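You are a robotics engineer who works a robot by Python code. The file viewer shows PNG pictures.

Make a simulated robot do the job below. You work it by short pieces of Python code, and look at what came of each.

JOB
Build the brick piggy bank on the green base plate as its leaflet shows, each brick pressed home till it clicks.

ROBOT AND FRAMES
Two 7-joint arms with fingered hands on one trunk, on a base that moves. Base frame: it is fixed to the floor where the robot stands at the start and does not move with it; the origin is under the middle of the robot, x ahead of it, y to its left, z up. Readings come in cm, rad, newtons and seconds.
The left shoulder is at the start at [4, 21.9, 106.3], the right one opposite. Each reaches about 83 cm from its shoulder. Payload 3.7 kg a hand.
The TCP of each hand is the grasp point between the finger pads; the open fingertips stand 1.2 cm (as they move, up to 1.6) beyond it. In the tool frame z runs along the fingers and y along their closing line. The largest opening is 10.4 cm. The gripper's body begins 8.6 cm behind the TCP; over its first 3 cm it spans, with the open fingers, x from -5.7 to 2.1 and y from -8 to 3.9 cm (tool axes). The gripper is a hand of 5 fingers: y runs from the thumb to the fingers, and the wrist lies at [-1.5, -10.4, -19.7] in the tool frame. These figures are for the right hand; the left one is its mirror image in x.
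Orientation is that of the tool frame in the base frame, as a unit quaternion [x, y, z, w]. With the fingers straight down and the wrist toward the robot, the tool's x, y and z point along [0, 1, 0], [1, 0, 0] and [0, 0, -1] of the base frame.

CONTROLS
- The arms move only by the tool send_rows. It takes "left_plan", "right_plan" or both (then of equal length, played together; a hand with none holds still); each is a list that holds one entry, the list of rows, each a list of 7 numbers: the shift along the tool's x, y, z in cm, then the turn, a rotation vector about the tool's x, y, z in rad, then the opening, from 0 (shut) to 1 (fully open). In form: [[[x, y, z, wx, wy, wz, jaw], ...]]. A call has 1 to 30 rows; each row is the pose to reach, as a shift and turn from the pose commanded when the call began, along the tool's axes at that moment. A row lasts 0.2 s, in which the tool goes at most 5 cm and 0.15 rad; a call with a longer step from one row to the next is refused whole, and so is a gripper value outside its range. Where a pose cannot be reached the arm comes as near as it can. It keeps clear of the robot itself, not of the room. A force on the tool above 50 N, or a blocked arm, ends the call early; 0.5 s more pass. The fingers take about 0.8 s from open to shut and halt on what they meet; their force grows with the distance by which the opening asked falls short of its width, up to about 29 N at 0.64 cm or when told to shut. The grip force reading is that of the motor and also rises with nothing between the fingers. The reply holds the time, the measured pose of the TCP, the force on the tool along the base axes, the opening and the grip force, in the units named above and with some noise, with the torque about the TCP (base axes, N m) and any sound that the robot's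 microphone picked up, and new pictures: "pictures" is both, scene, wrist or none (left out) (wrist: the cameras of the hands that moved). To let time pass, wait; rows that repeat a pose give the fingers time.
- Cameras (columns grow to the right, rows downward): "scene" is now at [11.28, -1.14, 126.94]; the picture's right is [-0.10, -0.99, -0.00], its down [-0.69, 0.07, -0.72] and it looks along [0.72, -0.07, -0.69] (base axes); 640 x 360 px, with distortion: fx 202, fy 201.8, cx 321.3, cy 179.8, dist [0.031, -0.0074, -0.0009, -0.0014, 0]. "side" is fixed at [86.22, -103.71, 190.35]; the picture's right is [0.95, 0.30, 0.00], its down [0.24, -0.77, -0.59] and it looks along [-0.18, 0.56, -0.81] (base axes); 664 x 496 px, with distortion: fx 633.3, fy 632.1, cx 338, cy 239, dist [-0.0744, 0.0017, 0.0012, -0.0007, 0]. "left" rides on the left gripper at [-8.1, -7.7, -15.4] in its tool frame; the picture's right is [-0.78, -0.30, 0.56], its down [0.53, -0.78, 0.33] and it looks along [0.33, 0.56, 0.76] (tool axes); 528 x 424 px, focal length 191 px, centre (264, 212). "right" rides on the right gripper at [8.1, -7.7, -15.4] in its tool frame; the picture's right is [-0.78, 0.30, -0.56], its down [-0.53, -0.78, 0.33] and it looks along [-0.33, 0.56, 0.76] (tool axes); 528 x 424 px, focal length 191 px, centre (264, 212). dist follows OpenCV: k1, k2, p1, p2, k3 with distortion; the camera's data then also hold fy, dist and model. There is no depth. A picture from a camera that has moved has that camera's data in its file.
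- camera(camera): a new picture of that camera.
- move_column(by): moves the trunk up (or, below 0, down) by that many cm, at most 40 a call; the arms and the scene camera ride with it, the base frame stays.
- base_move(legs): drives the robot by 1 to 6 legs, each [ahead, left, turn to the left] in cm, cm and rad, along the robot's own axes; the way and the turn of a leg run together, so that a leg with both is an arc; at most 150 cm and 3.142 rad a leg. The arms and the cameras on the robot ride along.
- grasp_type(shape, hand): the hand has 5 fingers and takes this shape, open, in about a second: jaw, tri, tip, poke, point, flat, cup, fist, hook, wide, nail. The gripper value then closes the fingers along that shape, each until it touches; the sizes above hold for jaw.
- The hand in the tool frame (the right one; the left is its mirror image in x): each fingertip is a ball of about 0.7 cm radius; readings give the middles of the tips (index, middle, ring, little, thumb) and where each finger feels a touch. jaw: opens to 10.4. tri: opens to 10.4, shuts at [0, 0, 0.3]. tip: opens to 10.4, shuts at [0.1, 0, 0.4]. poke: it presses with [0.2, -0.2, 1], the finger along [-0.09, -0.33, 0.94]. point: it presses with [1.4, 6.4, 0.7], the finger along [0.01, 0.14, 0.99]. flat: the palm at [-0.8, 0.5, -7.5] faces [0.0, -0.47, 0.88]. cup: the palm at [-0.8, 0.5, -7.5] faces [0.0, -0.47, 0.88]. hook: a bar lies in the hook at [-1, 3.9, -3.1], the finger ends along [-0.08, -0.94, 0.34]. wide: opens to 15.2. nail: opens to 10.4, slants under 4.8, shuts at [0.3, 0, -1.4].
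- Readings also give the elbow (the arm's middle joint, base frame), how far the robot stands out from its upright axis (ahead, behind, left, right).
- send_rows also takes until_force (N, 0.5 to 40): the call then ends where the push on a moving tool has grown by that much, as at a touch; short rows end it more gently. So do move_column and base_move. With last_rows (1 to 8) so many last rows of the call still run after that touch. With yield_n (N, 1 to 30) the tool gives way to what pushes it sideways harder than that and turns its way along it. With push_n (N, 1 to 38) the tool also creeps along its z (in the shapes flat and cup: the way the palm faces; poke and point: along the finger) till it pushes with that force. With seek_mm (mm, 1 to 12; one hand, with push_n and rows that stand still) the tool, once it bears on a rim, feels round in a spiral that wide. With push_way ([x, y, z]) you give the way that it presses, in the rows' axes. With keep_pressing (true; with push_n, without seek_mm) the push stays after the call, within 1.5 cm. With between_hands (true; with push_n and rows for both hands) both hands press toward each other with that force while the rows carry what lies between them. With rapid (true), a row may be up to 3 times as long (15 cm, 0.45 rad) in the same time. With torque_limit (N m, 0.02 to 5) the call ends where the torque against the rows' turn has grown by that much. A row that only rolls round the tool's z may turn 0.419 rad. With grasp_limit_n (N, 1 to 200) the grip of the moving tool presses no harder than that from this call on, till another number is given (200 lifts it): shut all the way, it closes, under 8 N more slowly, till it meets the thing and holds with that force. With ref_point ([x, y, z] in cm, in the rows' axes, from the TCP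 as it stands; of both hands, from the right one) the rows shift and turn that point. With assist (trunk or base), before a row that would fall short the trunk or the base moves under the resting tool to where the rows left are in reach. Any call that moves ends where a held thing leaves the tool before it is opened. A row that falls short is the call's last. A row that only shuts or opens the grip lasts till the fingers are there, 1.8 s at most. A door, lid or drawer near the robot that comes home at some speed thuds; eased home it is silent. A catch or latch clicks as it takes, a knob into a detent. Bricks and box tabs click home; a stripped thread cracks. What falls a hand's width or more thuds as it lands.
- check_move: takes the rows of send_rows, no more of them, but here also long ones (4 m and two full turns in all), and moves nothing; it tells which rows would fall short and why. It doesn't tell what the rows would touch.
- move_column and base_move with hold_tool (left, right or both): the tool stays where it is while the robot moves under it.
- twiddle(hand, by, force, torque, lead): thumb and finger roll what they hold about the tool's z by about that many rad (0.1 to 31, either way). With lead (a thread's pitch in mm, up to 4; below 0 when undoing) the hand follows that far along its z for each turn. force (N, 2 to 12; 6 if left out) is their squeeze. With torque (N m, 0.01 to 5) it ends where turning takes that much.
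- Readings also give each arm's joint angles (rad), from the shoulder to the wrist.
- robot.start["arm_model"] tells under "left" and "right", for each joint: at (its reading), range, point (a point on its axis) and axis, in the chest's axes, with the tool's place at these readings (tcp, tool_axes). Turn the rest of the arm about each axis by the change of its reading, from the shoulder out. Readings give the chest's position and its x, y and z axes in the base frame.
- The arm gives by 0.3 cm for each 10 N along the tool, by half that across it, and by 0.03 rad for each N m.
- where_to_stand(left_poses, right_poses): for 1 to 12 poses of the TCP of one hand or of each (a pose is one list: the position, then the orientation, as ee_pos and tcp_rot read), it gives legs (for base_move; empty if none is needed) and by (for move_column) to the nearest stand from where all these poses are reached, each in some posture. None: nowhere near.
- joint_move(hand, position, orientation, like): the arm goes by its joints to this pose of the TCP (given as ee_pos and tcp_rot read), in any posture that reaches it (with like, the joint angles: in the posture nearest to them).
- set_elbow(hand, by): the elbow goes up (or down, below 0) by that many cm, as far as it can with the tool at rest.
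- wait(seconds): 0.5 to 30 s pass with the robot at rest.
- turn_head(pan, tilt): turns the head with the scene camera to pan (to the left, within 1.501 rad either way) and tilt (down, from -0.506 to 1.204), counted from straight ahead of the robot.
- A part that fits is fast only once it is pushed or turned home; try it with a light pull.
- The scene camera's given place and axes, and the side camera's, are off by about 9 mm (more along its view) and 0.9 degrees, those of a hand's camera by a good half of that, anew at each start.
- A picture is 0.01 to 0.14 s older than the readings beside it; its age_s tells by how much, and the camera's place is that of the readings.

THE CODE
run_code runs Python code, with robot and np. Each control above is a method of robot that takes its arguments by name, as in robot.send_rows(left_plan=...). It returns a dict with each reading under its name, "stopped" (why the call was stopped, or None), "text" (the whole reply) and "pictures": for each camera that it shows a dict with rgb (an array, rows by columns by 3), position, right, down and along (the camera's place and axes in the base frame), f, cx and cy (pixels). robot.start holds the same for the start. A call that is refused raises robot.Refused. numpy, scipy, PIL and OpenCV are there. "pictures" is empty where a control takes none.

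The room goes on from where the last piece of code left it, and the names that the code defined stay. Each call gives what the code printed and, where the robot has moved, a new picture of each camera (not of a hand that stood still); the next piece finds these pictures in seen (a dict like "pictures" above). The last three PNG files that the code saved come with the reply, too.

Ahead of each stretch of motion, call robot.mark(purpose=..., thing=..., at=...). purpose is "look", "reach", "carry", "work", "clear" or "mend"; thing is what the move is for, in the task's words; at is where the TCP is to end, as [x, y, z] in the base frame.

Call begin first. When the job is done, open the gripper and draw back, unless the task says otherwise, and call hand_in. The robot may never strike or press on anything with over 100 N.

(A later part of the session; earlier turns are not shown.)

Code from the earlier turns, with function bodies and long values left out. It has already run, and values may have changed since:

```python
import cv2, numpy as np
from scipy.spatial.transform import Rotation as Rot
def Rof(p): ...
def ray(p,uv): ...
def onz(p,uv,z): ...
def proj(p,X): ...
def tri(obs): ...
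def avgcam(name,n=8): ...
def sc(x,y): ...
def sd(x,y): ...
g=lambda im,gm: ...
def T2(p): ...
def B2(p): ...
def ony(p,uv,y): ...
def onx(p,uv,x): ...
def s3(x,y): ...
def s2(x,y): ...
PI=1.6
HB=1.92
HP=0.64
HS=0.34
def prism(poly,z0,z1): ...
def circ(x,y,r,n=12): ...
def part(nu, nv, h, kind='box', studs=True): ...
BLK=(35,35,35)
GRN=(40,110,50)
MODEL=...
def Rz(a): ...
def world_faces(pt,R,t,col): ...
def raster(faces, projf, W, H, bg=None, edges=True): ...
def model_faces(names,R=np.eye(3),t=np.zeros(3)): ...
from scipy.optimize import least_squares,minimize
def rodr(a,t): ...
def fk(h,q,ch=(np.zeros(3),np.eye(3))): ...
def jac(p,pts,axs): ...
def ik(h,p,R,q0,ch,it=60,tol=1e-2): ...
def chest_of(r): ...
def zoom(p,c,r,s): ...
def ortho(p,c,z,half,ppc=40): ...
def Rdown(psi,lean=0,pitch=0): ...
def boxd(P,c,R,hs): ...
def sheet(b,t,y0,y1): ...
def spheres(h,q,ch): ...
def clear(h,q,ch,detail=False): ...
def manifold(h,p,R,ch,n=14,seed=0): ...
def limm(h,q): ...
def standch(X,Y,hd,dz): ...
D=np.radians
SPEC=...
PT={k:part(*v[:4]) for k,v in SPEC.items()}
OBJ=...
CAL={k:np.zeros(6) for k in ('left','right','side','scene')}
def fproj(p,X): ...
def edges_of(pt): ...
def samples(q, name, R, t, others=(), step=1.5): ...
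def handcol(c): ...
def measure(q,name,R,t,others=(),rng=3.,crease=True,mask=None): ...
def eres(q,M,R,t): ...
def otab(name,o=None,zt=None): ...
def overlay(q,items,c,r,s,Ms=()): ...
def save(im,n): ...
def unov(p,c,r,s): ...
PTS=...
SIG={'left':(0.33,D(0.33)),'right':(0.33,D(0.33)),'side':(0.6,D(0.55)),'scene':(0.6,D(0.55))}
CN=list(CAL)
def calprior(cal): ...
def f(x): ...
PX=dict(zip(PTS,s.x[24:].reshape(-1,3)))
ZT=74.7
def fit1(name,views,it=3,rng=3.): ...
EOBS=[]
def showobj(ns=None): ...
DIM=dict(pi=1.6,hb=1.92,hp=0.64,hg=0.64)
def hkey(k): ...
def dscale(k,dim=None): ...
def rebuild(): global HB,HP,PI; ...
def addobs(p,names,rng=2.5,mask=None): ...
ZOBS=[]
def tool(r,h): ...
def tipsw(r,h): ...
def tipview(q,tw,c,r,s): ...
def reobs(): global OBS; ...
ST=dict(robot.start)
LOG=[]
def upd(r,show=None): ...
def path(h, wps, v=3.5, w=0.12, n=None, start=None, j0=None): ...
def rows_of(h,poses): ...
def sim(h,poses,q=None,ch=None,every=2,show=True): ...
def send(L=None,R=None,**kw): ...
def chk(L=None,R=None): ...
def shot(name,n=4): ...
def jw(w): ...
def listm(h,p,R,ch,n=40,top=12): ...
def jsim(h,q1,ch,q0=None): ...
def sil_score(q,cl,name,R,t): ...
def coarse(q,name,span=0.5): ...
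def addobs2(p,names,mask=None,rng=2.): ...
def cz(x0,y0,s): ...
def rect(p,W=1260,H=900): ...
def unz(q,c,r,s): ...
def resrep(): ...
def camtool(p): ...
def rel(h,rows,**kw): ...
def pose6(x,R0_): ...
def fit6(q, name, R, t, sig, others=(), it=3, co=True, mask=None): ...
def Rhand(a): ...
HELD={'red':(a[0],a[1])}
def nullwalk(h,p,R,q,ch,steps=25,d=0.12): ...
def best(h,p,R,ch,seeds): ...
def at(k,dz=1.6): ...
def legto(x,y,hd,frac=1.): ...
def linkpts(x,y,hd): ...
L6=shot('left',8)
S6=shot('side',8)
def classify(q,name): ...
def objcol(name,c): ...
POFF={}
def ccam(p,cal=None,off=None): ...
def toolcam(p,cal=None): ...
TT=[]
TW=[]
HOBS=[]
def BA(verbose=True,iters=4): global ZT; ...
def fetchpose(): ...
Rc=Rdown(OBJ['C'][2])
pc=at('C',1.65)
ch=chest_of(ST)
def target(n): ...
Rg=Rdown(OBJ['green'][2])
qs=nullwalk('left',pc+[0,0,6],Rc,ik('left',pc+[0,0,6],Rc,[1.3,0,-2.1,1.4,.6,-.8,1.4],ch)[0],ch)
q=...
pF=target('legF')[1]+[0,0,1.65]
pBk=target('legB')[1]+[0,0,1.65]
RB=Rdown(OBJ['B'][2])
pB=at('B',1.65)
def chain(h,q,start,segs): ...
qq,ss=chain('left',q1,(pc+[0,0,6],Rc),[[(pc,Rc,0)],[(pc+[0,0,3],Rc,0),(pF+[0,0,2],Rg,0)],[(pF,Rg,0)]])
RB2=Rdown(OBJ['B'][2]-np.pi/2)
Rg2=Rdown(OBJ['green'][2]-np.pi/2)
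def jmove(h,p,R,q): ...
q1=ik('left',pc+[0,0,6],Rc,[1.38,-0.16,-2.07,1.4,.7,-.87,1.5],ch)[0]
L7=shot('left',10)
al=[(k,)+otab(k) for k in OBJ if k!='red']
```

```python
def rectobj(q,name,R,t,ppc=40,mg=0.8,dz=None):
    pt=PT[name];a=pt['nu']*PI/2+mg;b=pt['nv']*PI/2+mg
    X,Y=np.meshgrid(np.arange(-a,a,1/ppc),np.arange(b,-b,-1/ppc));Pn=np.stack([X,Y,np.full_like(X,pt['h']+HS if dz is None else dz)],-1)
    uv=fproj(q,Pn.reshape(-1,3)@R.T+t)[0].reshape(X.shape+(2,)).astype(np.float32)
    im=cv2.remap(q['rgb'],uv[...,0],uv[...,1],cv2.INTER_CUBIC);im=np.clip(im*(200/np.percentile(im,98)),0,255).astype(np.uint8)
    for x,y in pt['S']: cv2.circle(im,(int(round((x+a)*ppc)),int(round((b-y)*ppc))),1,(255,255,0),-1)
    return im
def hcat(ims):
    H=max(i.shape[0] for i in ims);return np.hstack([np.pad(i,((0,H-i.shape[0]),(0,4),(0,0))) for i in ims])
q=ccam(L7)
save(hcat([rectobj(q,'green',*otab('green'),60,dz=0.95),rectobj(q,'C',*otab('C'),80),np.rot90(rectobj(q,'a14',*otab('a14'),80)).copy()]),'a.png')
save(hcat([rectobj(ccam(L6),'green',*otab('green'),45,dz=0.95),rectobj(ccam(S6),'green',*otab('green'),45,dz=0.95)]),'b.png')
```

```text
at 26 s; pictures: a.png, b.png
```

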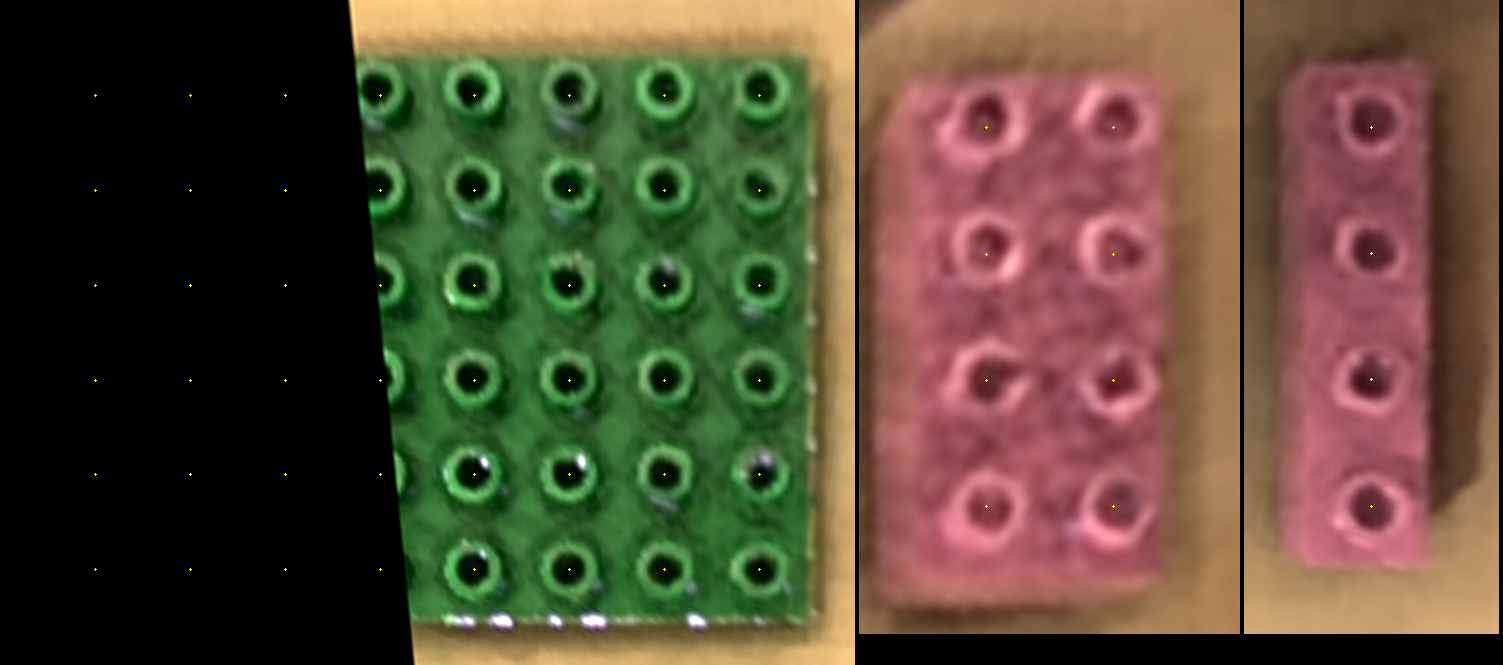

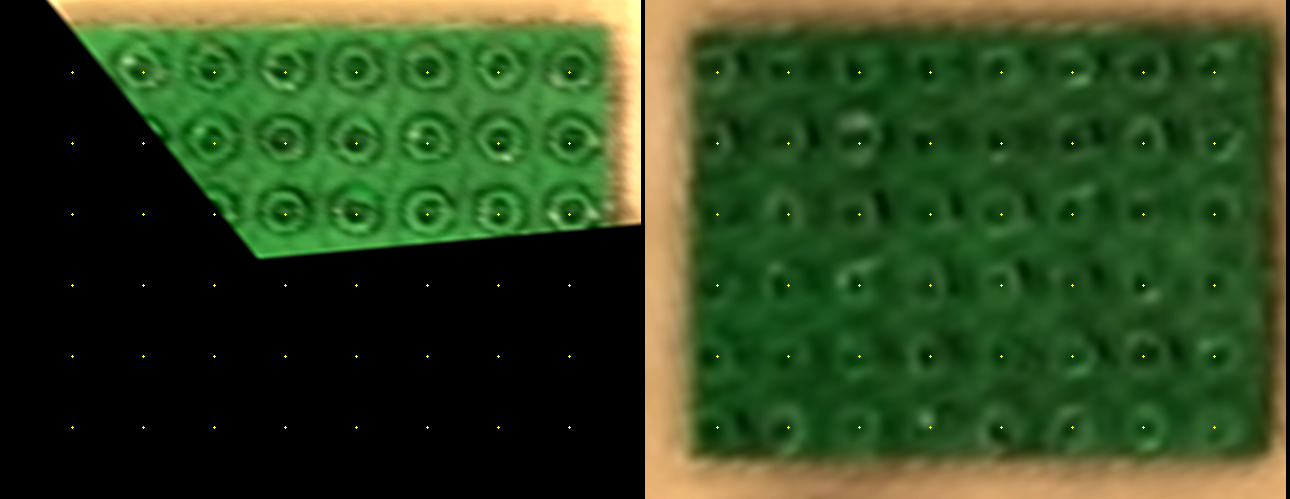

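```python
PPC=30;_g=(np.arange(-20,21))/PPC;_r=np.hypot(*np.meshgrid(_g,_g))
def studs(q,name,R,t,others=(),rng=0.35,thr=0.55,sel=None):
    pt=PT[name];im=q['rgb'].astype(np.float32);H,W=im.shape[:2];ch_=im[...,1 if SPEC[name][4]==GRN else 0];out=[]
    n=int(rng*PPC);gg=np.arange(-20-n,21+n)/PPC;X,Y=np.meshgrid(gg,gg)
    for si,(x,y) in enumerate(pt['S']):
        if sel is not None and not sel(x,y): continue
        c=np.array([x,y,pt['h']+HS]);u,d=fproj(q,np.array([c,c+[1,0,0],c+[0,1,0]])@R.T+t)
        J=np.c_[u[1]-u[0],u[2]-u[0]];sv=np.linalg.svd(J)[1]
        if d[0]<2 or sv[1]<3.3 or not(sv[0]*.6<u[0,0]<W-sv[0]*.6 and sv[0]*.6<u[0,1]<H-sv[0]*.6): continue
        hid=False
        for n2,R2,t2 in others:
            hull=cv2.convexHull(fproj(q,np.vstack(PT[n2]['body'])@R2.T+t2)[0].astype(np.float32))
            if (R.T@(t2-t))[2]>pt['h']-.3 and cv2.pointPolygonTest(hull,tuple(map(float,u[0])),True)>-.5*sv[0]: hid=True
        if hid: continue
        uv=fproj(q,np.stack([X+x,Y+y,np.full_like(X,c[2])],-1).reshape(-1,3)@R.T+t)[0].reshape(X.shape+(2,)).astype(np.float32)
        pa=cv2.remap(ch_,uv[...,0],uv[...,1],cv2.INTER_CUBIC,borderMode=cv2.BORDER_REPLICATE)
        ring=np.array([fproj(q,(c+[.38*np.cos(a),.38*np.sin(a),0])[None]@R.T+t)[0][0] for a in np.arange(6)*np.pi/3]).round().astype(int)
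        if sum(objcol(name,im[min(max(v,0),H-1),min(max(w,0),W-1)]) for w,v in ring)<4: continue
        pa=np.minimum(pa,np.percentile(pa,93))
        T=np.where(_r<.28,-1.,np.where(_r<.47,.6,-.1)).astype(np.float32);T=cv2.GaussianBlur(T,(0,0),(1.2 if q['name']=='right' else .6)*PPC/np.sqrt(sv[0]*sv[1]))
        mk=(_r<.58).astype(np.float32);sc_=cv2.matchTemplate(pa,T,cv2.TM_CCOEFF_NORMED,mask=mk);i,j=np.unravel_index(np.argmax(sc_),sc_.shape)
        if sc_[i,j]<thr or i in(0,2*n) or j in(0,2*n): continue
        pk=lambda a,b,c_:.5*(a-c_)/(a-2*b+c_)
        dx=(j-n+pk(*sc_[i,j-1:j+2]))/PPC;dy=(i-n+pk(*sc_[i-1:i+2,j]))/PPC;um=fproj(q,(c+[dx,dy,0])[None]@R.T+t)[0][0]
        for nr in ((1,0),(0,1)): out.append(np.r_[x,y,c[2],um,nr,1.,1.])
    return np.array(out).reshape(-1,9)
_measure=measure
def measure(q,name,R,t,others=(),rng=3.,mask=None,st=True):
    m=_measure(q,name,R,t,others,rng,crease=name not in('green','belly'),mask=mask);m=np.c_[m,np.zeros(len(m))] if len(m) else np.zeros((0,9))
    if st and SPEC[name][4]!=BLK:
        s=studs(q,name,R,t,others)
        if len(s): s[:,7]=np.sqrt(max(1,0.7*len(m)/len(s)));m=np.vstack([m,s])
    return m
def store(p,k,m):
    m=m.copy();m[:,2]-=m[:,8]*HS;m[:,:3]/=dscale(k);return m
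def addobs2(p,names,mask=None,rng=2.,co=True):
    q=ccam(p);n=[]
    for k in names:
        keep=list(OBJ[k])
        if co: coarse(q,k)
        r=fit1(k,[q],2,rng)
        m=measure(q,k,*otab(k),rng=1.5,mask=mask) if r else []
        dd=np.array(OBJ[k])-keep;OBJ[k]=keep
        if len(m)>=4 and np.abs(dd[:2]).max()<0.8: EOBS.append((p,k,store(p,k,m)));n.append((k,len(m),int(m[:,8].sum()/2),np.round(dd,2).tolist()))
    return n
import inspect
DIM.update(hb=1.85,hp=.62,hg=.6,pi=1.59);DIM['hs']=0.36
def rebuild():
    global PI,HB,HP,HS
    PI,HB,HP,HS=DIM['pi'],DIM['hb'],DIM['hp'],DIM['hs']
    for k,v in SPEC.items():
        SPEC[k]=(v[0],v[1],DIM[hkey(k)],v[3],v[4]);PT[k]=part(*SPEC[k][:4])
rebuild()
def unstore(k,m,dim=None):
    dim=dim or DIM;m=m.copy();m[:,:3]*=dscale(k,dim);m[:,2]+=m[:,8]*dim['hs'];return m
DPRI=np.array([1.6,1.92,.64,.6,.36]);DSIG=np.array([.05,.1,.1,.15,.08]);GROW={k:0. for k in CN}
def BA(verbose=True,iters=4):
    global ZT
    pics={}
    for p in [e[0] for e in EOBS]+[p for o in PTS.values() for p,_ in o]+[e[0] for e in TW]: pics[id(p['rgb'])]=p
    V={('cal',k):CAL[k].copy() for k in CN};V['zt']=np.array([ZT]);V['dim']=np.array(list(DIM.values()));DK=list(DIM)
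    V.update({('o',k):np.array(v,float) for k,v in OBJ.items()});V.update({('x',k):v.copy() for k,v in PX.items()})
    V.update({('off',i):POFF.get(i,np.zeros(6)).copy() for i,p in pics.items()})
    for k in CN: V[('g',k)]=np.array([GROW[k]])
    B=[];ck=lambda p:[('cal',p['name']),('off',id(p['rgb']))]
    for k in CN:
        B.append(([('cal',k)],lambda c,k=k:np.r_[c[:3]/SIG[k][0]/[1,1,1.4],c[3:]/SIG[k][1]]));B.append(([('g',k)],lambda f:f/.3))
    for i,p in pics.items(): B.append(([('off',i)],lambda o,s=(1e-3 if p['name']=='side' else 1.):o/s/[.09,.09,.09,.0013,.0013,.0013]))
    for k in OBJ: B.append(([('o',k)],lambda o,o0=np.array(OBJ[k]),rd=SPEC[k][3]=='round':(o-o0)*[.2,.2,100 if rd else 2]))
    B.append((['dim'],lambda d:(d-DPRI)/DSIG))
    for z,sg in ZOBS: B.append((['zt'],lambda x,z=z,sg=sg:(x-z)/sg))
    for k,o in PTS.items():
        for p,uv in o: B.append((ck(p)+[('x',k)],lambda c,o,X,p=p,uv=uv:(fproj(ccam(p,c,o),X[None])[0][0]-uv)/.5))
    for p,X,uv,sg in TW: B.append((ck(p),lambda c,o,p=p,X=X,uv=uv,sg=sg:(fproj(ccam(p,c,o),X[None])[0][0]-uv)/np.hypot(sg,.5)))
    for p,X,uv,sg in TT: B.append(([('cal',p['name'])],lambda c,p=p,X=X,uv=uv,sg=sg:(fproj(toolcam(p,c),X[None])[0][0]-uv)/sg))
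    def rob(q,m,R,t,gr):
        e=eres(q,m,R,t)/m[:,7]+gr*(m[:,7]==1)*(1-m[:,8]);return e*m[:,7]/(1+(e/.6)**2)**.35/.25*min(1,np.sqrt(12/len(m)))
    for p,k,m in EOBS: B.append((ck(p)+[('o',k),'zt','dim',('g',p['name'])],lambda c,o,ob,zt,d,gr,p=p,k=k,m=m:rob(ccam(p,c,o),unstore(k,m,dict(zip(DK,d))),*otab(k,ob,zt[0]),gr)))
    for p,k,m,R0_,x0,sg in HOBS:
        key=('h',len(B));V[key]=x0.copy()
        B.append(([('cal',p['name']),key,'dim',('g',p['name'])],lambda c,x,d,gr,p=p,k=k,m=m,R0_=R0_,x0=x0,sg=sg:np.r_[rob(toolcam(p,c),unstore(k,m,dict(zip(DK,d))),*pose6(x,R0_),gr),(x-x0)/sg]))
    ix={};n=0
    for k,v in V.items(): ix[k]=np.arange(n,n+len(v));n+=len(v)
    for it in range(iters):
        H=np.zeros((n,n));gv=np.zeros(n);cost=0;nr=0
        for keys,fn in B:
            a=[V[k] for k in keys];r0=fn(*a);J=[]
            for j in range(len(a)):
                for i in range(len(a[j])):
                    b=list(a);b[j]=a[j].copy();b[j][i]+=1e-5;J.append((fn(*b)-r0)/1e-5)
            J=np.array(J).T;I=np.concatenate([ix[k] for k in keys]);H[np.ix_(I,I)]+=J.T@J;gv[I]+=J.T@r0;cost+=r0@r0;nr+=len(r0)
        C=np.linalg.inv(H);dx=-C@gv
        for k in V: V[k]=V[k]+dx[ix[k]]*.85
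    sd_=np.sqrt(np.diag(C))
    for k in CN:
        CAL[k]=V[('cal',k)];GROW[k]=float(V[('g',k)][0])
        if verbose: s=sd_[ix[('cal',k)]];print(k,CAL[k][:3],np.degrees(CAL[k][3:]),'sd',s[:3],np.degrees(s[3:]),'grow',round(GROW[k],2))
    ZT=float(V['zt'][0]);DIM.update({k:float(v) for k,v in zip(DK,V['dim'])});rebuild()
    for k in OBJ: OBJ[k]=list(V[('o',k)])
    for k in PX: PX[k]=V[('x',k)]
    for i in pics: POFF[i]=V[('off',i)]
    print('ZT',round(ZT,2),'+-',sd_[ix['zt']],'cost',round(cost),nr,{k:round(v,3) for k,v in DIM.items()},sd_[ix['dim']]*10)
    return V
old={}
for p,k,m in EOBS: old.setdefault(id(p['rgb']),(p,[]))[1].append(k)
for it in range(2):
    EOBS.clear()
    for p,ks in old.values():
        r=addobs2(p,ks)
        if it: print(p['name'],[(a[0],a[1],a[2]) for a in r])
    V=BA(it==1,6)
showobj()
q=ccam(L7);al=[(k,)+otab(k) for k in OBJ if k!='red']
save(overlay(q,al,(57,-54,75),130,5,[m for p,k,m in EOBS if p is L7]),'a.png')
```

```text
ZT 74.92 +- [0.08] cost 1046 3252 {'pi': 1.595, 'hb': 1.814, 'hp': 0.572, 'hg': 0.527, 'hs': 0.47} [0.03 0.23 0.58 0.36 0.17]
side [('green', 147, 35), ('A', 33, 0), ('B', 33, 0), ('C', 86, 8), ('belly', 88, 14), ('red', 38, 0), ('a14', 49, 4), ('b14', 23, 2), ('slope', 78, 4), ('ear1', 14, 0), ('ear2', 21, 1), ('black1', 17, 0), ('black2', 18, 0)]
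left [('red', 126, 6), ('ear1', 40, 1), ('B', 30, 0)]
right [('red', 49, 1), ('ear1', 20, 1), ('green', 43, 0), ('ear2', 9, 0), ('A', 41, 0)]
scene [('red', 15, 0), ('green', 34, 0), ('C', 18, 0), ('a14', 12, 0), ('slope', 14, 0), ('black1', 13, 0)]
right [('red', 115, 6), ('ear1', 28, 1), ('A', 27, 0), ('B', 27, 0)]
right [('red', 30, 1), ('ear1', 10, 0), ('green', 33, 0), ('A', 28, 0)]
left [('red', 59, 3), ('ear1', 22, 0), ('A', 20, 0), ('B', 23, 0)]
right [('red', 125, 6)]
left [('green', 126, 26), ('slope', 81, 3), ('black1', 22, 0), ('b14', 12, 0), ('belly', 41, 0), ('B', 42, 0)]
left [('green', 96, 15), ('slope', 78, 4), ('black1', 22, 0), ('b14', 21, 0), ('black2', 16, 0), ('C', 42, 4)]
scene [('green', 50, 10), ('slope', 23, 0), ('a14', 30, 0), ('ear2', 13, 1)]
right [('ear1', 5, 0), ('ear2', 18, 0)]
left [('C', 102, 8), ('a14', 157, 4), ('green', 226, 24)]
left [-0.25  0.28  0.16] [ 0.52 -0.19  0.16] sd [0.05 0.05 0.08] [0.08 0.08 0.07] grow -0.09
right [ 0.03  0.51 -0.46] [-0.28  0.35 -0.  ] sd [0.05 0.05 0.08] [0.07 0.09 0.07] grow -0.28
side [-0.23  0.38 -0.66] [-0.93  0.41  0.16] sd [0.21 0.19 0.15] [0.08 0.08 0.06] grow -0.05
scene [-0.07 -0.57  0.4 ] [-0.41 -0.7  -0.66] sd [0.12 0.15 0.11] [0.12 0.1  0.08] grow -0.09
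ZT 74.91 +- [0.08] cost 1023 3185 {'pi': 1.596, 'hb': 1.809, 'hp': 0.554, 'hg': 0.527, 'hs': 0.474} [0.03 0.23 0.58 0.36 0.17]
green [ 59.57 -47.68] -84.5
A [87.83 13.69] 4.6
B [91.3   5.01] 0.6
C [ 62.71 -61.91] -72.5
belly [93.25 -7.92] -109.8
red [ 51.68 -13.52] 38.3
a14 [ 53.97 -61.01] 0.3
b14 [ 98.77 -33.87] -55.9
slope [ 76.69 -55.08] 134.8
ear1 [ 59.52 -11.76] 167.8
ear2 [ 51.31 -44.49] -53.0
black1 [ 69.12 -52.56] 16.7
black2 [ 96.29 -22.83] -10.5
at 26 s; pictures: a.png
```

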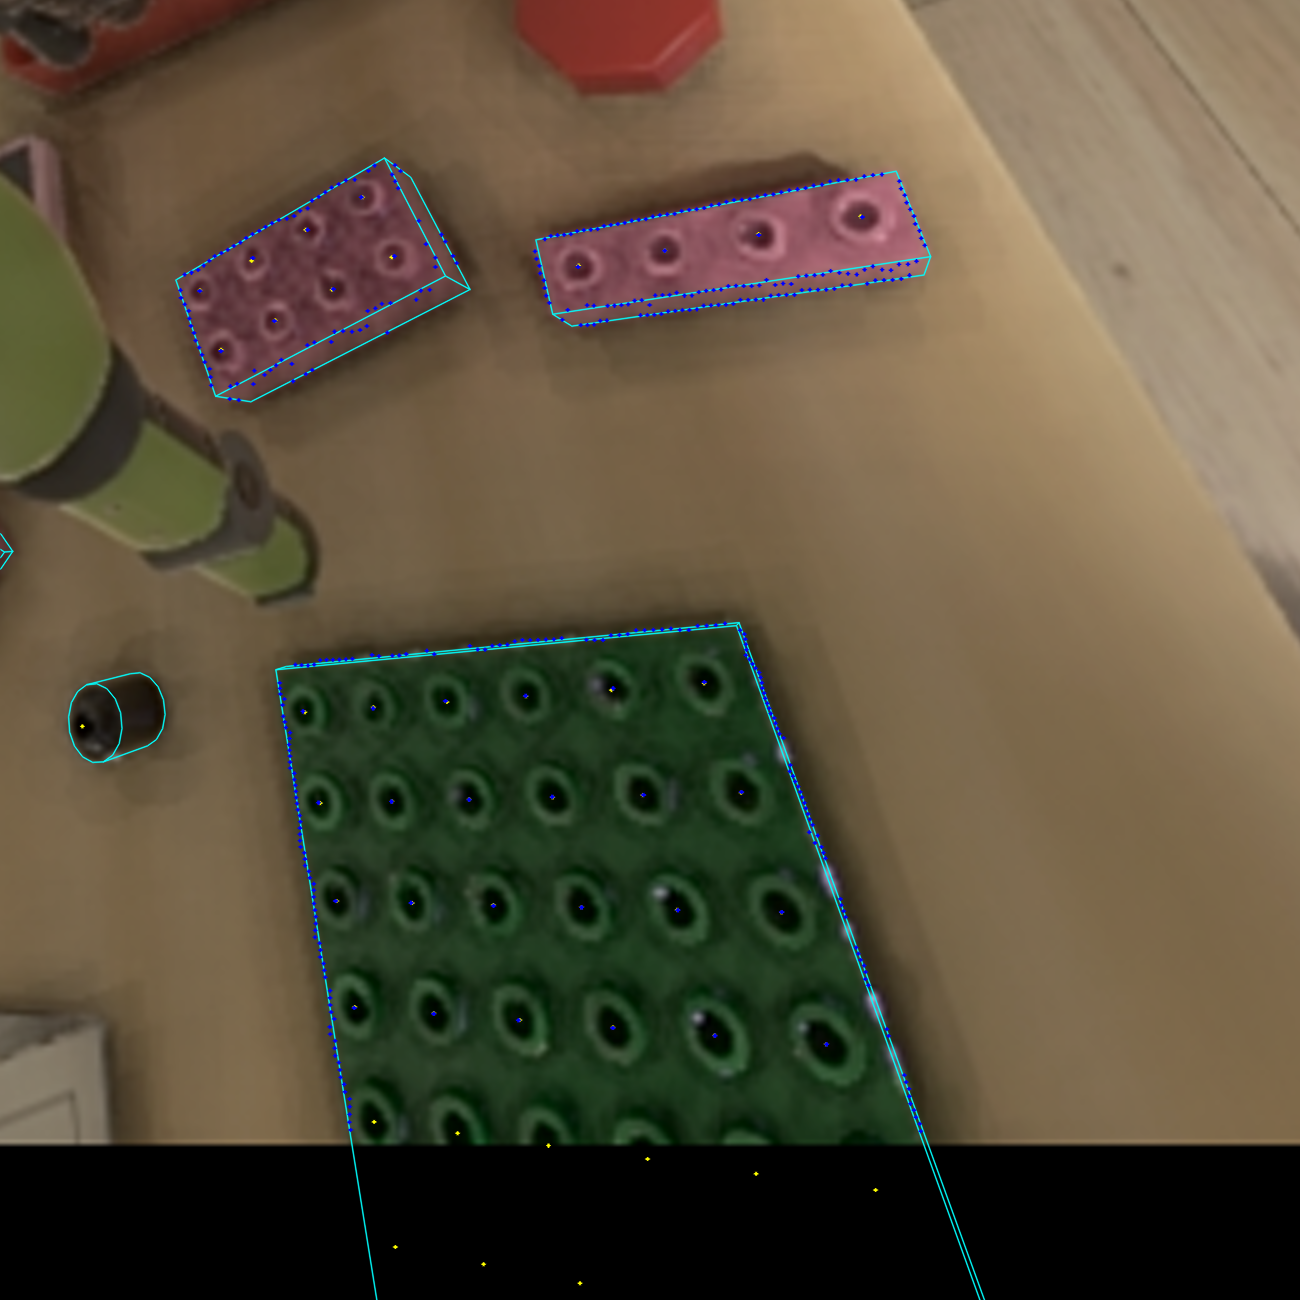

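```python
DSIG[0]=0.001;V=BA(False,3)
ZT_=ZT
def target(n):
    nu,nv,h,kind,col,u,v,z,yaw=MODEL[n];R,t=otab('green');return R@Rz(yaw),t+R@np.array([u*1.6,v*1.6,0.64+z])
CUR={}
def settool(p):
    t,R=camtool(p);o=POFF.get(id(p['rgb']),np.zeros(6));CUR[p['name']]=(t+o[:3]+np.cross(o[3:],t-p['position']),Rot.from_rotvec(o[3:]).as_matrix()@R);return CUR[p['name']]
def cur(h): return CUR.get(h) or tool(ST,h)
_path=path
def path(h,wps,start=None,**k): return _path(h,wps,start=start or cur(h),**k)
def rows_of(h,poses):
    p0,R0_=cur(h);return [[float(x) for x in np.r_[R0_.T@(p-p0),Rot.from_matrix(R0_.T@R).as_rotvec(),np.clip(j,0,1)]] for p,R,j in poses]
_send=send
def send(L=None,R=None,**kw):
    r=_send(L,R,**kw)
    for h,x in(('left',L),('right',R)):
        if x:
            if r['stopped'] or 'push_n' in kw or np.linalg.norm(tool(ST,h)[0]-x[-1][0])>0.6: CUR.pop(h,None);print('  (pose reset to reading)')
            else: CUR[h]=(np.array(x[-1][0],float),x[-1][1])
    return r
print(settool(L7))
Rc=Rdown(OBJ['C'][2]);pc=at('C',1.68)+0.2*Rc[:,1];Rg=Rdown(OBJ['green'][2]);pF=target('legF')[1]+[0,0,1.68]
qq,ss=chain('left',np.array(ST['left_joint angles']),cur('left'),[[(pc,Rc,0)],[(pc+[0,0,3],Rc,0),(pF+[0,0,2],Rg,0)],[(pF,Rg,0)]])
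```

```text
ZT 74.86 +- [0.08] cost 1025 3185 {'pi': 1.6, 'hb': 1.813, 'hp': 0.552, 'hg': 0.519, 'hs': 0.474} [0.01 0.23 0.58 0.35 0.17]
(array([ 62.84, -61.7 ,  82.54]), array([[ 0.95,  0.3 ,  0.  ],
       [ 0.3 , -0.95, -0.  ],
       [ 0.  ,  0.  , -1.  ]]))
left 3 rows; end q [ 1.07 -0.12 -1.87  1.22  0.49 -0.89  1.25] elbow [ 75.07 -28.46 107.45] {'leaf': (3.3, 5, 1), 'self': (5.6, 3, 2), 'strut': (7.2, 5, 2), 'table': (7.0, 18, 2)}
left 5 rows; end q [ 1.11  0.16 -1.95  1.79  0.35 -1.01  1.3 ] elbow [ 81.39 -22.19 108.42] {'leaf': (0.5, 5, 4), 'strut': (6.8, 7, 4), 'self': (6.1, 3, 0)}
left 2 rows; end q [ 1.07  0.15 -1.96  1.74  0.32 -0.97  1.3 ] elbow [ 80.8  -22.02 107.34] {'leaf': (-0.5, 5, 1), 'strut': (5.6, 7, 1), 'table': (7.6, 19, 1)}
at 26 s; pictures: none, as the robot has not moved
```

```python
upd(robot.set_elbow(hand='left',by=7),['left'])
qq,ss=chain('left',np.array(ST['left_joint angles']),cur('left'),[[(pc,Rc,0)],[(pc+[0,0,3],Rc,0),(pF+[0,0,2],Rg,0)],[(pF,Rg,0)]])
L8=shot('left',8);print(addobs2(L8,['C','a14','green']));V=BA(False,3);print(settool(L8)[0])
Rc=Rdown(OBJ['C'][2]);pc=at('C',1.68)+0.2*Rc[:,1]
send(L=path('left',[(pc+[0,0,2.5],Rc,jw(5.6)),(pc,Rc,jw(5.2))],v=1.8))
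L9=shot('left',8);print(addobs2(L9,['C','a14','green']));V=BA(True,3);t,R=settool(L9);print('C in tool',R.T@(otab('C')[1]-t),ST['left_fingertips'])
save(hcat([overlay(ccam(L9),[(k,)+otab(k) for k in ['C','a14']],pc,55,6,[m for p,k,m in EOBS if p is L9]),tipview(toolcam(L9),L9['tips'][[0,1,4]],(0,0,0),55,6)]),'a.png')
```

```text
left p [ 62.73 -61.83  82.65] psi -72.5 z [ 0.  0. -1.] w 10.2 g 0.2 F [-0.2, -0.5, -0.8] T [-0.01, 0.01, 0.02] 
   q [1.4, -0.164, -2.105, 1.408, 0.696, -0.86, 1.527] elb [77.12, -31.45, 117.42]
stopped: None | clock: 27.1 | right_touch: [[0.95, 2.21, 0.37], [-0.81, 2.22, 0.41], -, -, [0.15, -2.7, 0.29]]
left 3 rows; end q [ 1.25 -0.22 -2.17  1.21  0.62 -0.77  1.53] elbow [ 74.74 -31.69 112.82] {'self': (5.9, 3, 2), 'leaf': (7.6, 5, 2), 'table': (7.0, 18, 2)}
left 5 rows; end q [ 1.34  0.02 -2.21  1.78  0.36 -0.9   1.64] elbow [ 80.96 -27.05 115.07] {'self': (6.4, 3, 0), 'leaf': (6.8, 7, 4)}
left 2 rows; end q [ 1.29  0.01 -2.23  1.73  0.32 -0.88  1.64] elbow [ 80.47 -26.93 113.58] {'leaf': (5.8, 5, 1), 'table': (7.6, 19, 1)}
[('C', 98, 8, [-0.08, -0.08, -0.0]), ('a14', 149, 4, [-0.09, -0.07, 0.0]), ('green', 227, 24, [-0.08, -0.04, -0.0])]
ZT 74.89 +- [0.07] cost 1072 3665 {'pi': 1.6, 'hb': 1.815, 'hp': 0.55, 'hg': 0.521, 'hs': 0.469} [0.01 0.23 0.58 0.33 0.15]
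[ 62.68 -61.67  82.55]
left p [ 62.93 -62.26  76.65] psi -72.6 z [-0.  0. -1.] w 4.96 g 0.0 F [-0.7, 0.5, -0.8] T [0.0, 0.02, 0.0] 
   q [1.121, -0.138, -1.948, 1.222, 0.532, -0.862, 1.321] elb [75.06, -29.13, 109.25]
stopped: None | clock: 28.6 | right_touch: [[0.92, 2.18, 0.39], [-0.8, 2.16, 0.41], -, -, [0.13, -2.6, 0.33]] | left joints allow a turn about the tool's z of: [0.524, -0.698]
[('C', 99, 6, [0.07, -0.39, -0.01]), ('a14', 199, 4, [-0.04, -0.13, 0.0]), ('green', 208, 15, [-0.0, -0.06, 0.0])]
left [-0.25  0.31  0.17] [ 0.49 -0.21  0.18] sd [0.05 0.05 0.07] [0.08 0.07 0.06] grow -0.11
right [ 0.03  0.52 -0.47] [-0.28  0.34 -0.03] sd [0.05 0.05 0.08] [0.07 0.09 0.07] grow -0.3
side [-0.21  0.4  -0.77] [-0.94  0.42  0.13] sd [0.2  0.19 0.12] [0.07 0.08 0.06] grow -0.07
scene [-0.1  -0.59  0.37] [-0.4  -0.73 -0.67] sd [0.11 0.15 0.1 ] [0.11 0.09 0.08] grow -0.1
ZT 74.91 +- [0.07] cost 1231 4177 {'pi': 1.6, 'hb': 1.814, 'hp': 0.55, 'hg': 0.496, 'hs': 0.46} [0.01 0.22 0.58 0.29 0.14]
C in tool [-0.12 -0.13  1.73] [[-0.79, 3.32, 0.4], [0.84, 3.32, 0.37], [2.43, -0.81, -5.41], [3.7, -0.77, -6.26], [0.02, -3.17, 0.29]]
at 29 s; pictures: scene, left, side, a.png
```

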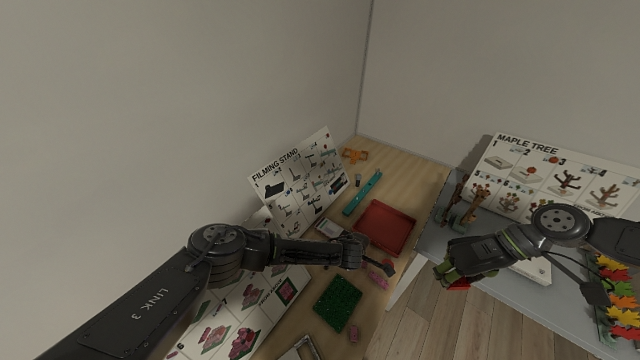

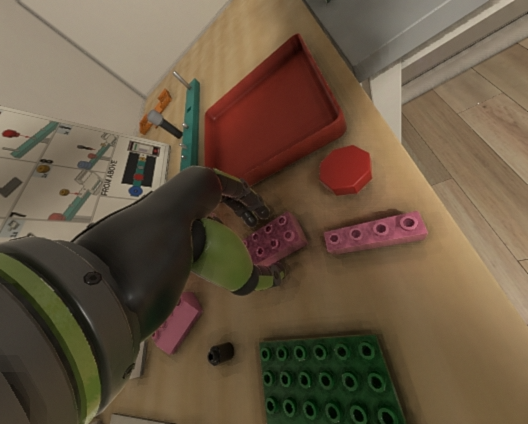

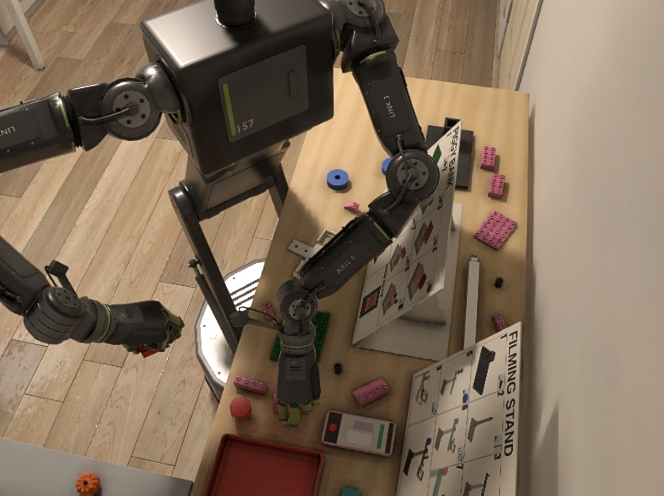

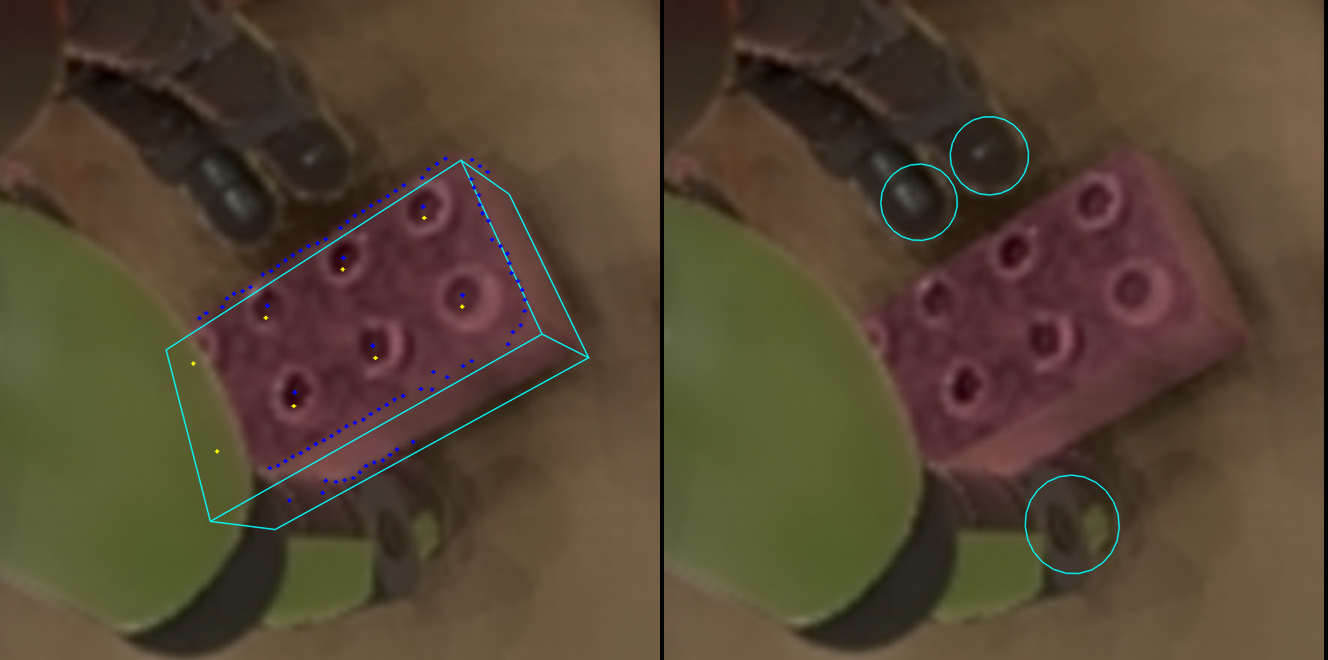

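```python
EOBS[:]=[e for e in EOBS if not(e[0] is L9 and e[1]=='C')];V=BA(False,3);t,R=settool(L9)
RC_,tC=otab('C');print('expected',R.T@(tC-t))
a=fit6(toolcam(L9),'C',R.T@RC_,R.T@(tC-t),[.5,.5,.5,.1,.1,.1]);print(a[1],a[3],a[4],len(a[2]))
S9=shot('side',6);C9=shot('scene',6)
save(hcat([overlay(ccam(S9),[(k,)+otab(k) for k in ['C','a14']],pc,30,10),overlay(ccam(C9),[(k,)+otab(k) for k in ['C','a14']],pc,30,10)]),'a.png')
save(g(overlay(toolcam(L9),[],(0,0,0),55,10),.75),'b.png')
print(LOG[-1]['text'])
```

```text
ZT 74.91 +- [0.07] cost 1107 4078 {'pi': 1.6, 'hb': 1.815, 'hp': 0.55, 'hg': 0.505, 'hs': 0.462} [0.01 0.22 0.58 0.29 0.14]
expected [-0.11 -0.16  1.77]
[-0.17  0.03  1.72] [ 1.46 -0.9   0.7 ] 0.15356344326354227 97
clock: 28.6
left_ee_pos: [62.93, -62.26, 76.65]
left_tcp_rot: [0.988, 0.151, -0.001, -0.001]
left_ft_force: [-0.7, 0.5, -0.8]
left_ft_torque: [0.0, 0.02, 0.0]
left_width: 4.96
left_grip_force: 0.0
left_shape: tri
left_fingertips: [[-0.79, 3.32, 0.4], [0.84, 3.32, 0.37], [2.43, -0.81, -5.41], [3.7, -0.77, -6.26], [0.02, -3.17, 0.29]]
left_joint angles: [1.121, -0.138, -1.948, 1.222, 0.532, -0.862, 1.321]
left_elbow: [75.06, -29.13, 109.25]
right_ee_pos: [39.7, -65.45, 93.86]
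right_tcp_rot: [0.375, 0.927, -0.001, 0.001]
right_ft_force: [-1.2, -1.1, 0.2]
right_ft_torque: [-0.01, 0.0, -0.03]
right_width: 3.45
right_grip_force: 28.7
right_shape: tri
right_fingertips: [[0.89, 2.58, 0.4], [-0.82, 2.62, 0.39], [-2.54, -0.44, -6.48], [-3.69, -0.58, -7.07], [0.1, -2.97, 0.25]]
right_touch: [[0.92, 2.18, 0.39], [-0.8, 2.16, 0.41], -, -, [0.13, -2.6, 0.33]]
right_joint angles: [0.656, 1.745, -1.107, 2.084, 2.199, -0.925, -1.485]
right_elbow: [8.94, -64.4, 126.75]
left joints allow a turn about the tool's z of: [0.524, -0.698]
trunk travel left (down, up): [-47.0, 0.2]
robot x, y, heading: [40.9, -21.31, -0.683]
stands out: [49.4, 28.9, 27.7, 60.2]
chest position: [40.81, -21.61, 123.38]
chest axes: [[0.7761, -0.6307, -0.0017], [0.6307, 0.776, 0.0026], [-0.0004, -0.0031, 1.0]]
head pan, tilt: [-0.103, 0.759]
at 29 s; pictures: a.png, b.png
```

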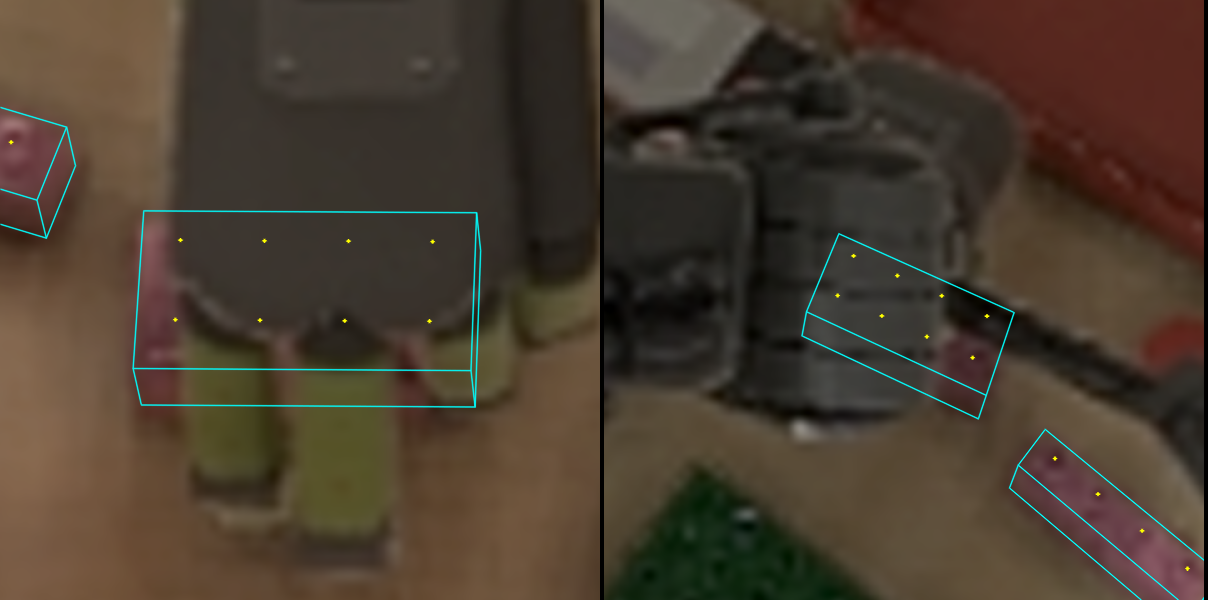

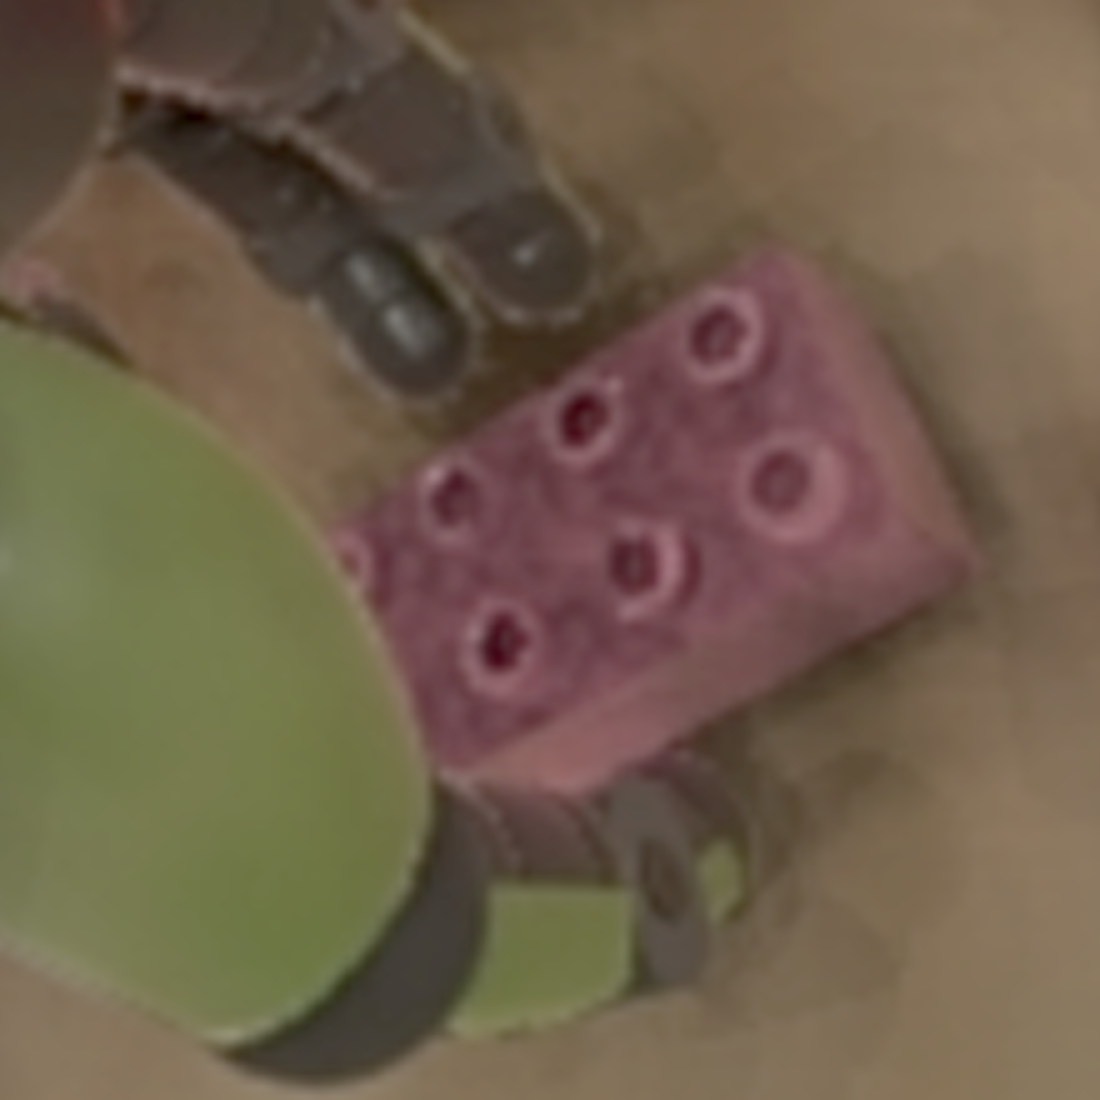

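```python
p0,R0_=cur('left');pg=p0+R0_@[-.1,.15,0]
send(L=[(pg,R0_,jw(3.9)),(pg,R0_,0)]);print(ST['left_fingertips'])
L10=shot('left',8)
a=fit6(toolcam(L10),'C',R.T@RC_,np.array([-.07,-.15,1.72]),[.3,.3,.3,.1,.1,.1]);print(a[1],a[3],a[4],len(a[2]));HELD['C']=(a[0],a[1])
save(overlay(toolcam(L10),[('C',a[0],a[1])],(0,0,0),55,7,[a[2]]),'a.png')
Rg=Rdown(OBJ['green'][2]);pF=target('legF')[1]+[0,0,1.72]
qq,ss=chain('left',np.array(ST['left_joint angles']),cur('left'),[[(pg+[0,0,3],Rc,0),(pF+[0,0,4],Rg,0)],[(pF,Rg,0)]])
```

```text
left p [ 62.87 -62.47  76.63] psi -72.6 z [-0. -0. -1.] w 2.59 g 28.6 F [-0.4, -0.4, 0.0] T [0.02, -0.03, 0.02] 
   q [1.101, -0.136, -1.92, 1.213, 0.52, -0.869, 1.295] elb [75.09, -28.88, 108.7]
stopped: None | clock: 30.0 | left_touch: [[-0.83, 1.24, 0.42], [0.84, 1.3, 0.42], -, -, [0.06, -1.76, 0.31]] | right_touch: [[0.98, 2.16, 0.44], [-0.74, 2.2, 0.41], -, -, [0.04, -2.57, 0.3]] | left joints allow a turn about the tool's z of: [0.524, -0.698]
[[-0.85, 1.79, 0.38], [0.89, 1.82, 0.41], [2.52, -0.72, -5.7], [3.53, -0.79, -6.47], [-0.04, -2.35, 0.27]]
[-0.1   0.01  1.85] [ 7.73 -4.85  3.52] 0.22225253744855586 55
left 5 rows; end q [ 1.19  0.14 -1.98  1.83  0.4  -1.02  1.35] elbow [ 82.   -23.17 110.89] {'leaf': (2.9, 5, 4), 'self': (6.2, 3, 0)}
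left 3 rows; end q [ 1.11  0.13 -2.01  1.73  0.32 -0.95  1.36] elbow [ 80.88 -22.85 108.57] {'leaf': (0.7, 5, 2), 'strut': (6.4, 8, 2), 'table': (7.7, 19, 2)}
at 30 s; pictures: scene, left, side, a.png
```

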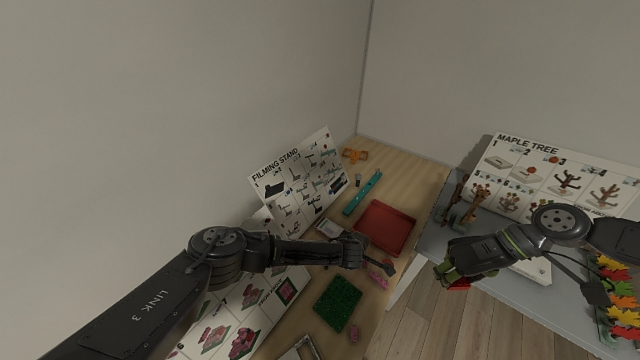

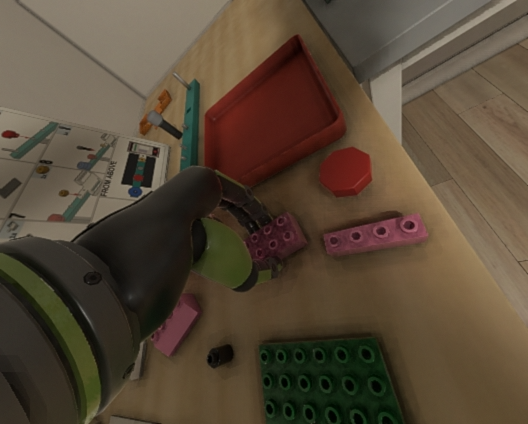

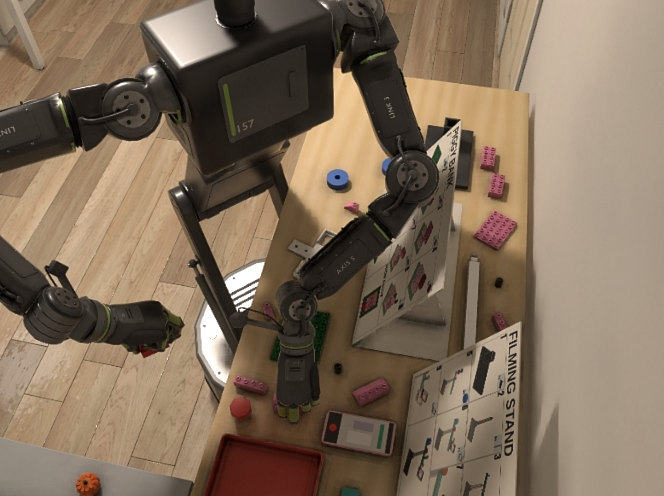

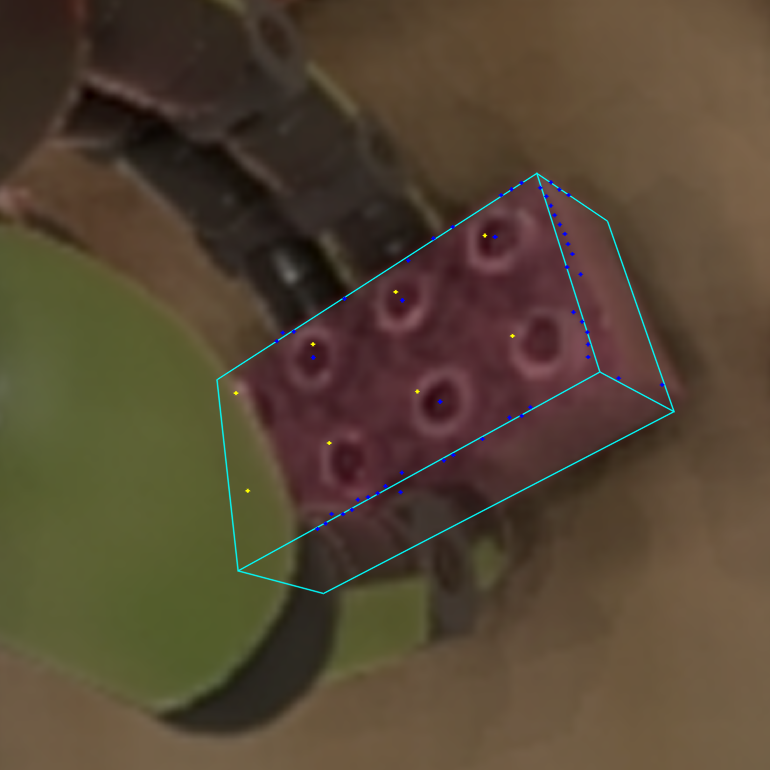

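```python
def fit6(q,name,R,t,sig,others=(),it=3,mask=None,edges=True,sel=None,rng=.45):
    sig=np.array(sig,float);x0=np.r_[t,0,0,0];x=x0.copy();gr=GROW[q['name']];m=[]
    for i in range(it+2):
        s=studs(q,name,*pose6(x,R),others=others,rng=rng if i==0 else .25,sel=sel) if SPEC[name][4]!=BLK else np.zeros((0,9))
        if len(s)>=2 and (i<2 or not edges): m=s
        else:
            m=measure(q,name,*pose6(x,R),others=others,rng=2.5 if i==0 else 1.5,mask=mask,st=False)
            if len(s): s[:,7]=np.sqrt(max(1,len(m)/len(s)));m=np.vstack([m,s])
        if len(m)<2: print('few points',name);break
        def f(x):
            e=eres(q,m,*pose6(x,R))/m[:,7]+gr*(m[:,7]==1)*(1-m[:,8]);return np.r_[e*m[:,7]/(1+(e/.5)**2)**(.25 if i==0 else .4)/.25*min(1,np.sqrt(15/len(m))),(x-x0)/sig]
        x=least_squares(f,x).x
    R2_,t2=pose6(x,R)
    print(name,'t',t2,'turn',np.degrees(x[3:]),'pts',len(m),'studs',int(m[:,8].sum()/2) if len(m) else 0,'res',round(float(np.median(abs(eres(q,m,R2_,t2)/m[:,7]))),2) if len(m) else None)
    return R2_,t2,m
a=fit6(toolcam(L10),'C',R.T@RC_,np.array([-.07,-.15,1.72]),[.3,.3,.1,.02,.02,.1]);HELD['C']=a[:2]
im0=overlay(toolcam(L10),[('C',a[0],a[1])],(0,0,0),50,6,[a[2]])
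def holdpose(name,Rt,tt,level=True):
    # tool pose that puts the held part at (Rt,tt)
    Rh,th=HELD[name]
    R=Rt@Rh.T
    if level: R=Rdown(np.arctan2(R[1,1],R[0,1]))
    return tt-R@th,R
pF,RF=holdpose('C',*target('legF'));print(pF,np.degrees(np.arctan2(RF[1,1],RF[0,1])))
robot.mark(purpose='carry',thing='pink 2x4 leg brick',at=[float(x) for x in pF])
PLf=path('left',[(pg+[0,0.3,3],Rc,0),(pF+[0,0,4.5],RF,0)],v=2.8);sim('left',PLf)
send(L=PLf)
L11=shot('left',10);S11=shot('side',4)
a=fit6(toolcam(L11),'C',*HELD['C'],[.2,.2,.1,.05,.05,.05]);HELD['C']=a[:2]
print(clear('left',np.array(ST['left_joint angles']),chest_of(ST),True))
save(hcat([im0,overlay(toolcam(L11),[('C',a[0],a[1])],(0,0,0),50,6,[a[2]])]),'a.png')
```

```text
C t [-0.12 -0.03  1.68] turn [-0.31  0.24 -1.02] pts 70 studs 6 res 0.42
[ 59.98 -50.9   77.24] -85.43902627629629
left 7 rows; end q [ 1.2   0.15 -1.97  1.84  0.41 -1.01  1.33] elbow [ 82.25 -23.1  111.29] {'leaf': (3.3, 5, 6), 'self': (6.0, 3, 0)}
left p [ 59.8  -50.99  81.73] psi -85.5 z [ 0. -0. -1.] w 2.04 g 28.9 F [0.0, 0.2, 0.0] T [-0.01, 0.0, 0.02] 
   q [1.08, 0.188, -1.845, 1.848, 0.387, -1.07, 1.187] elb [81.44, -20.93, 107.83]
stopped: None | clock: 32.0 | left_touch: [[-0.92, 1.3, 0.43], [0.85, 1.33, 0.41], -, -, [0.08, -1.84, 0.33]] | right_touch: [[0.94, 2.19, 0.41], [-0.75, 2.06, 0.36], -, -, [0.21, -2.65, 0.36]] | left joints allow a turn about the tool's z of: [0.698, -1.92]
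C t [-0.15 -0.01  1.71] turn [ 0.98 -0.18  1.01] pts 72 studs 6 res 0.39
{'leaf': (-0.0, 5), 'strut': (7.0, 7)}
at 32 s; pictures: scene, left, side, a.png
```

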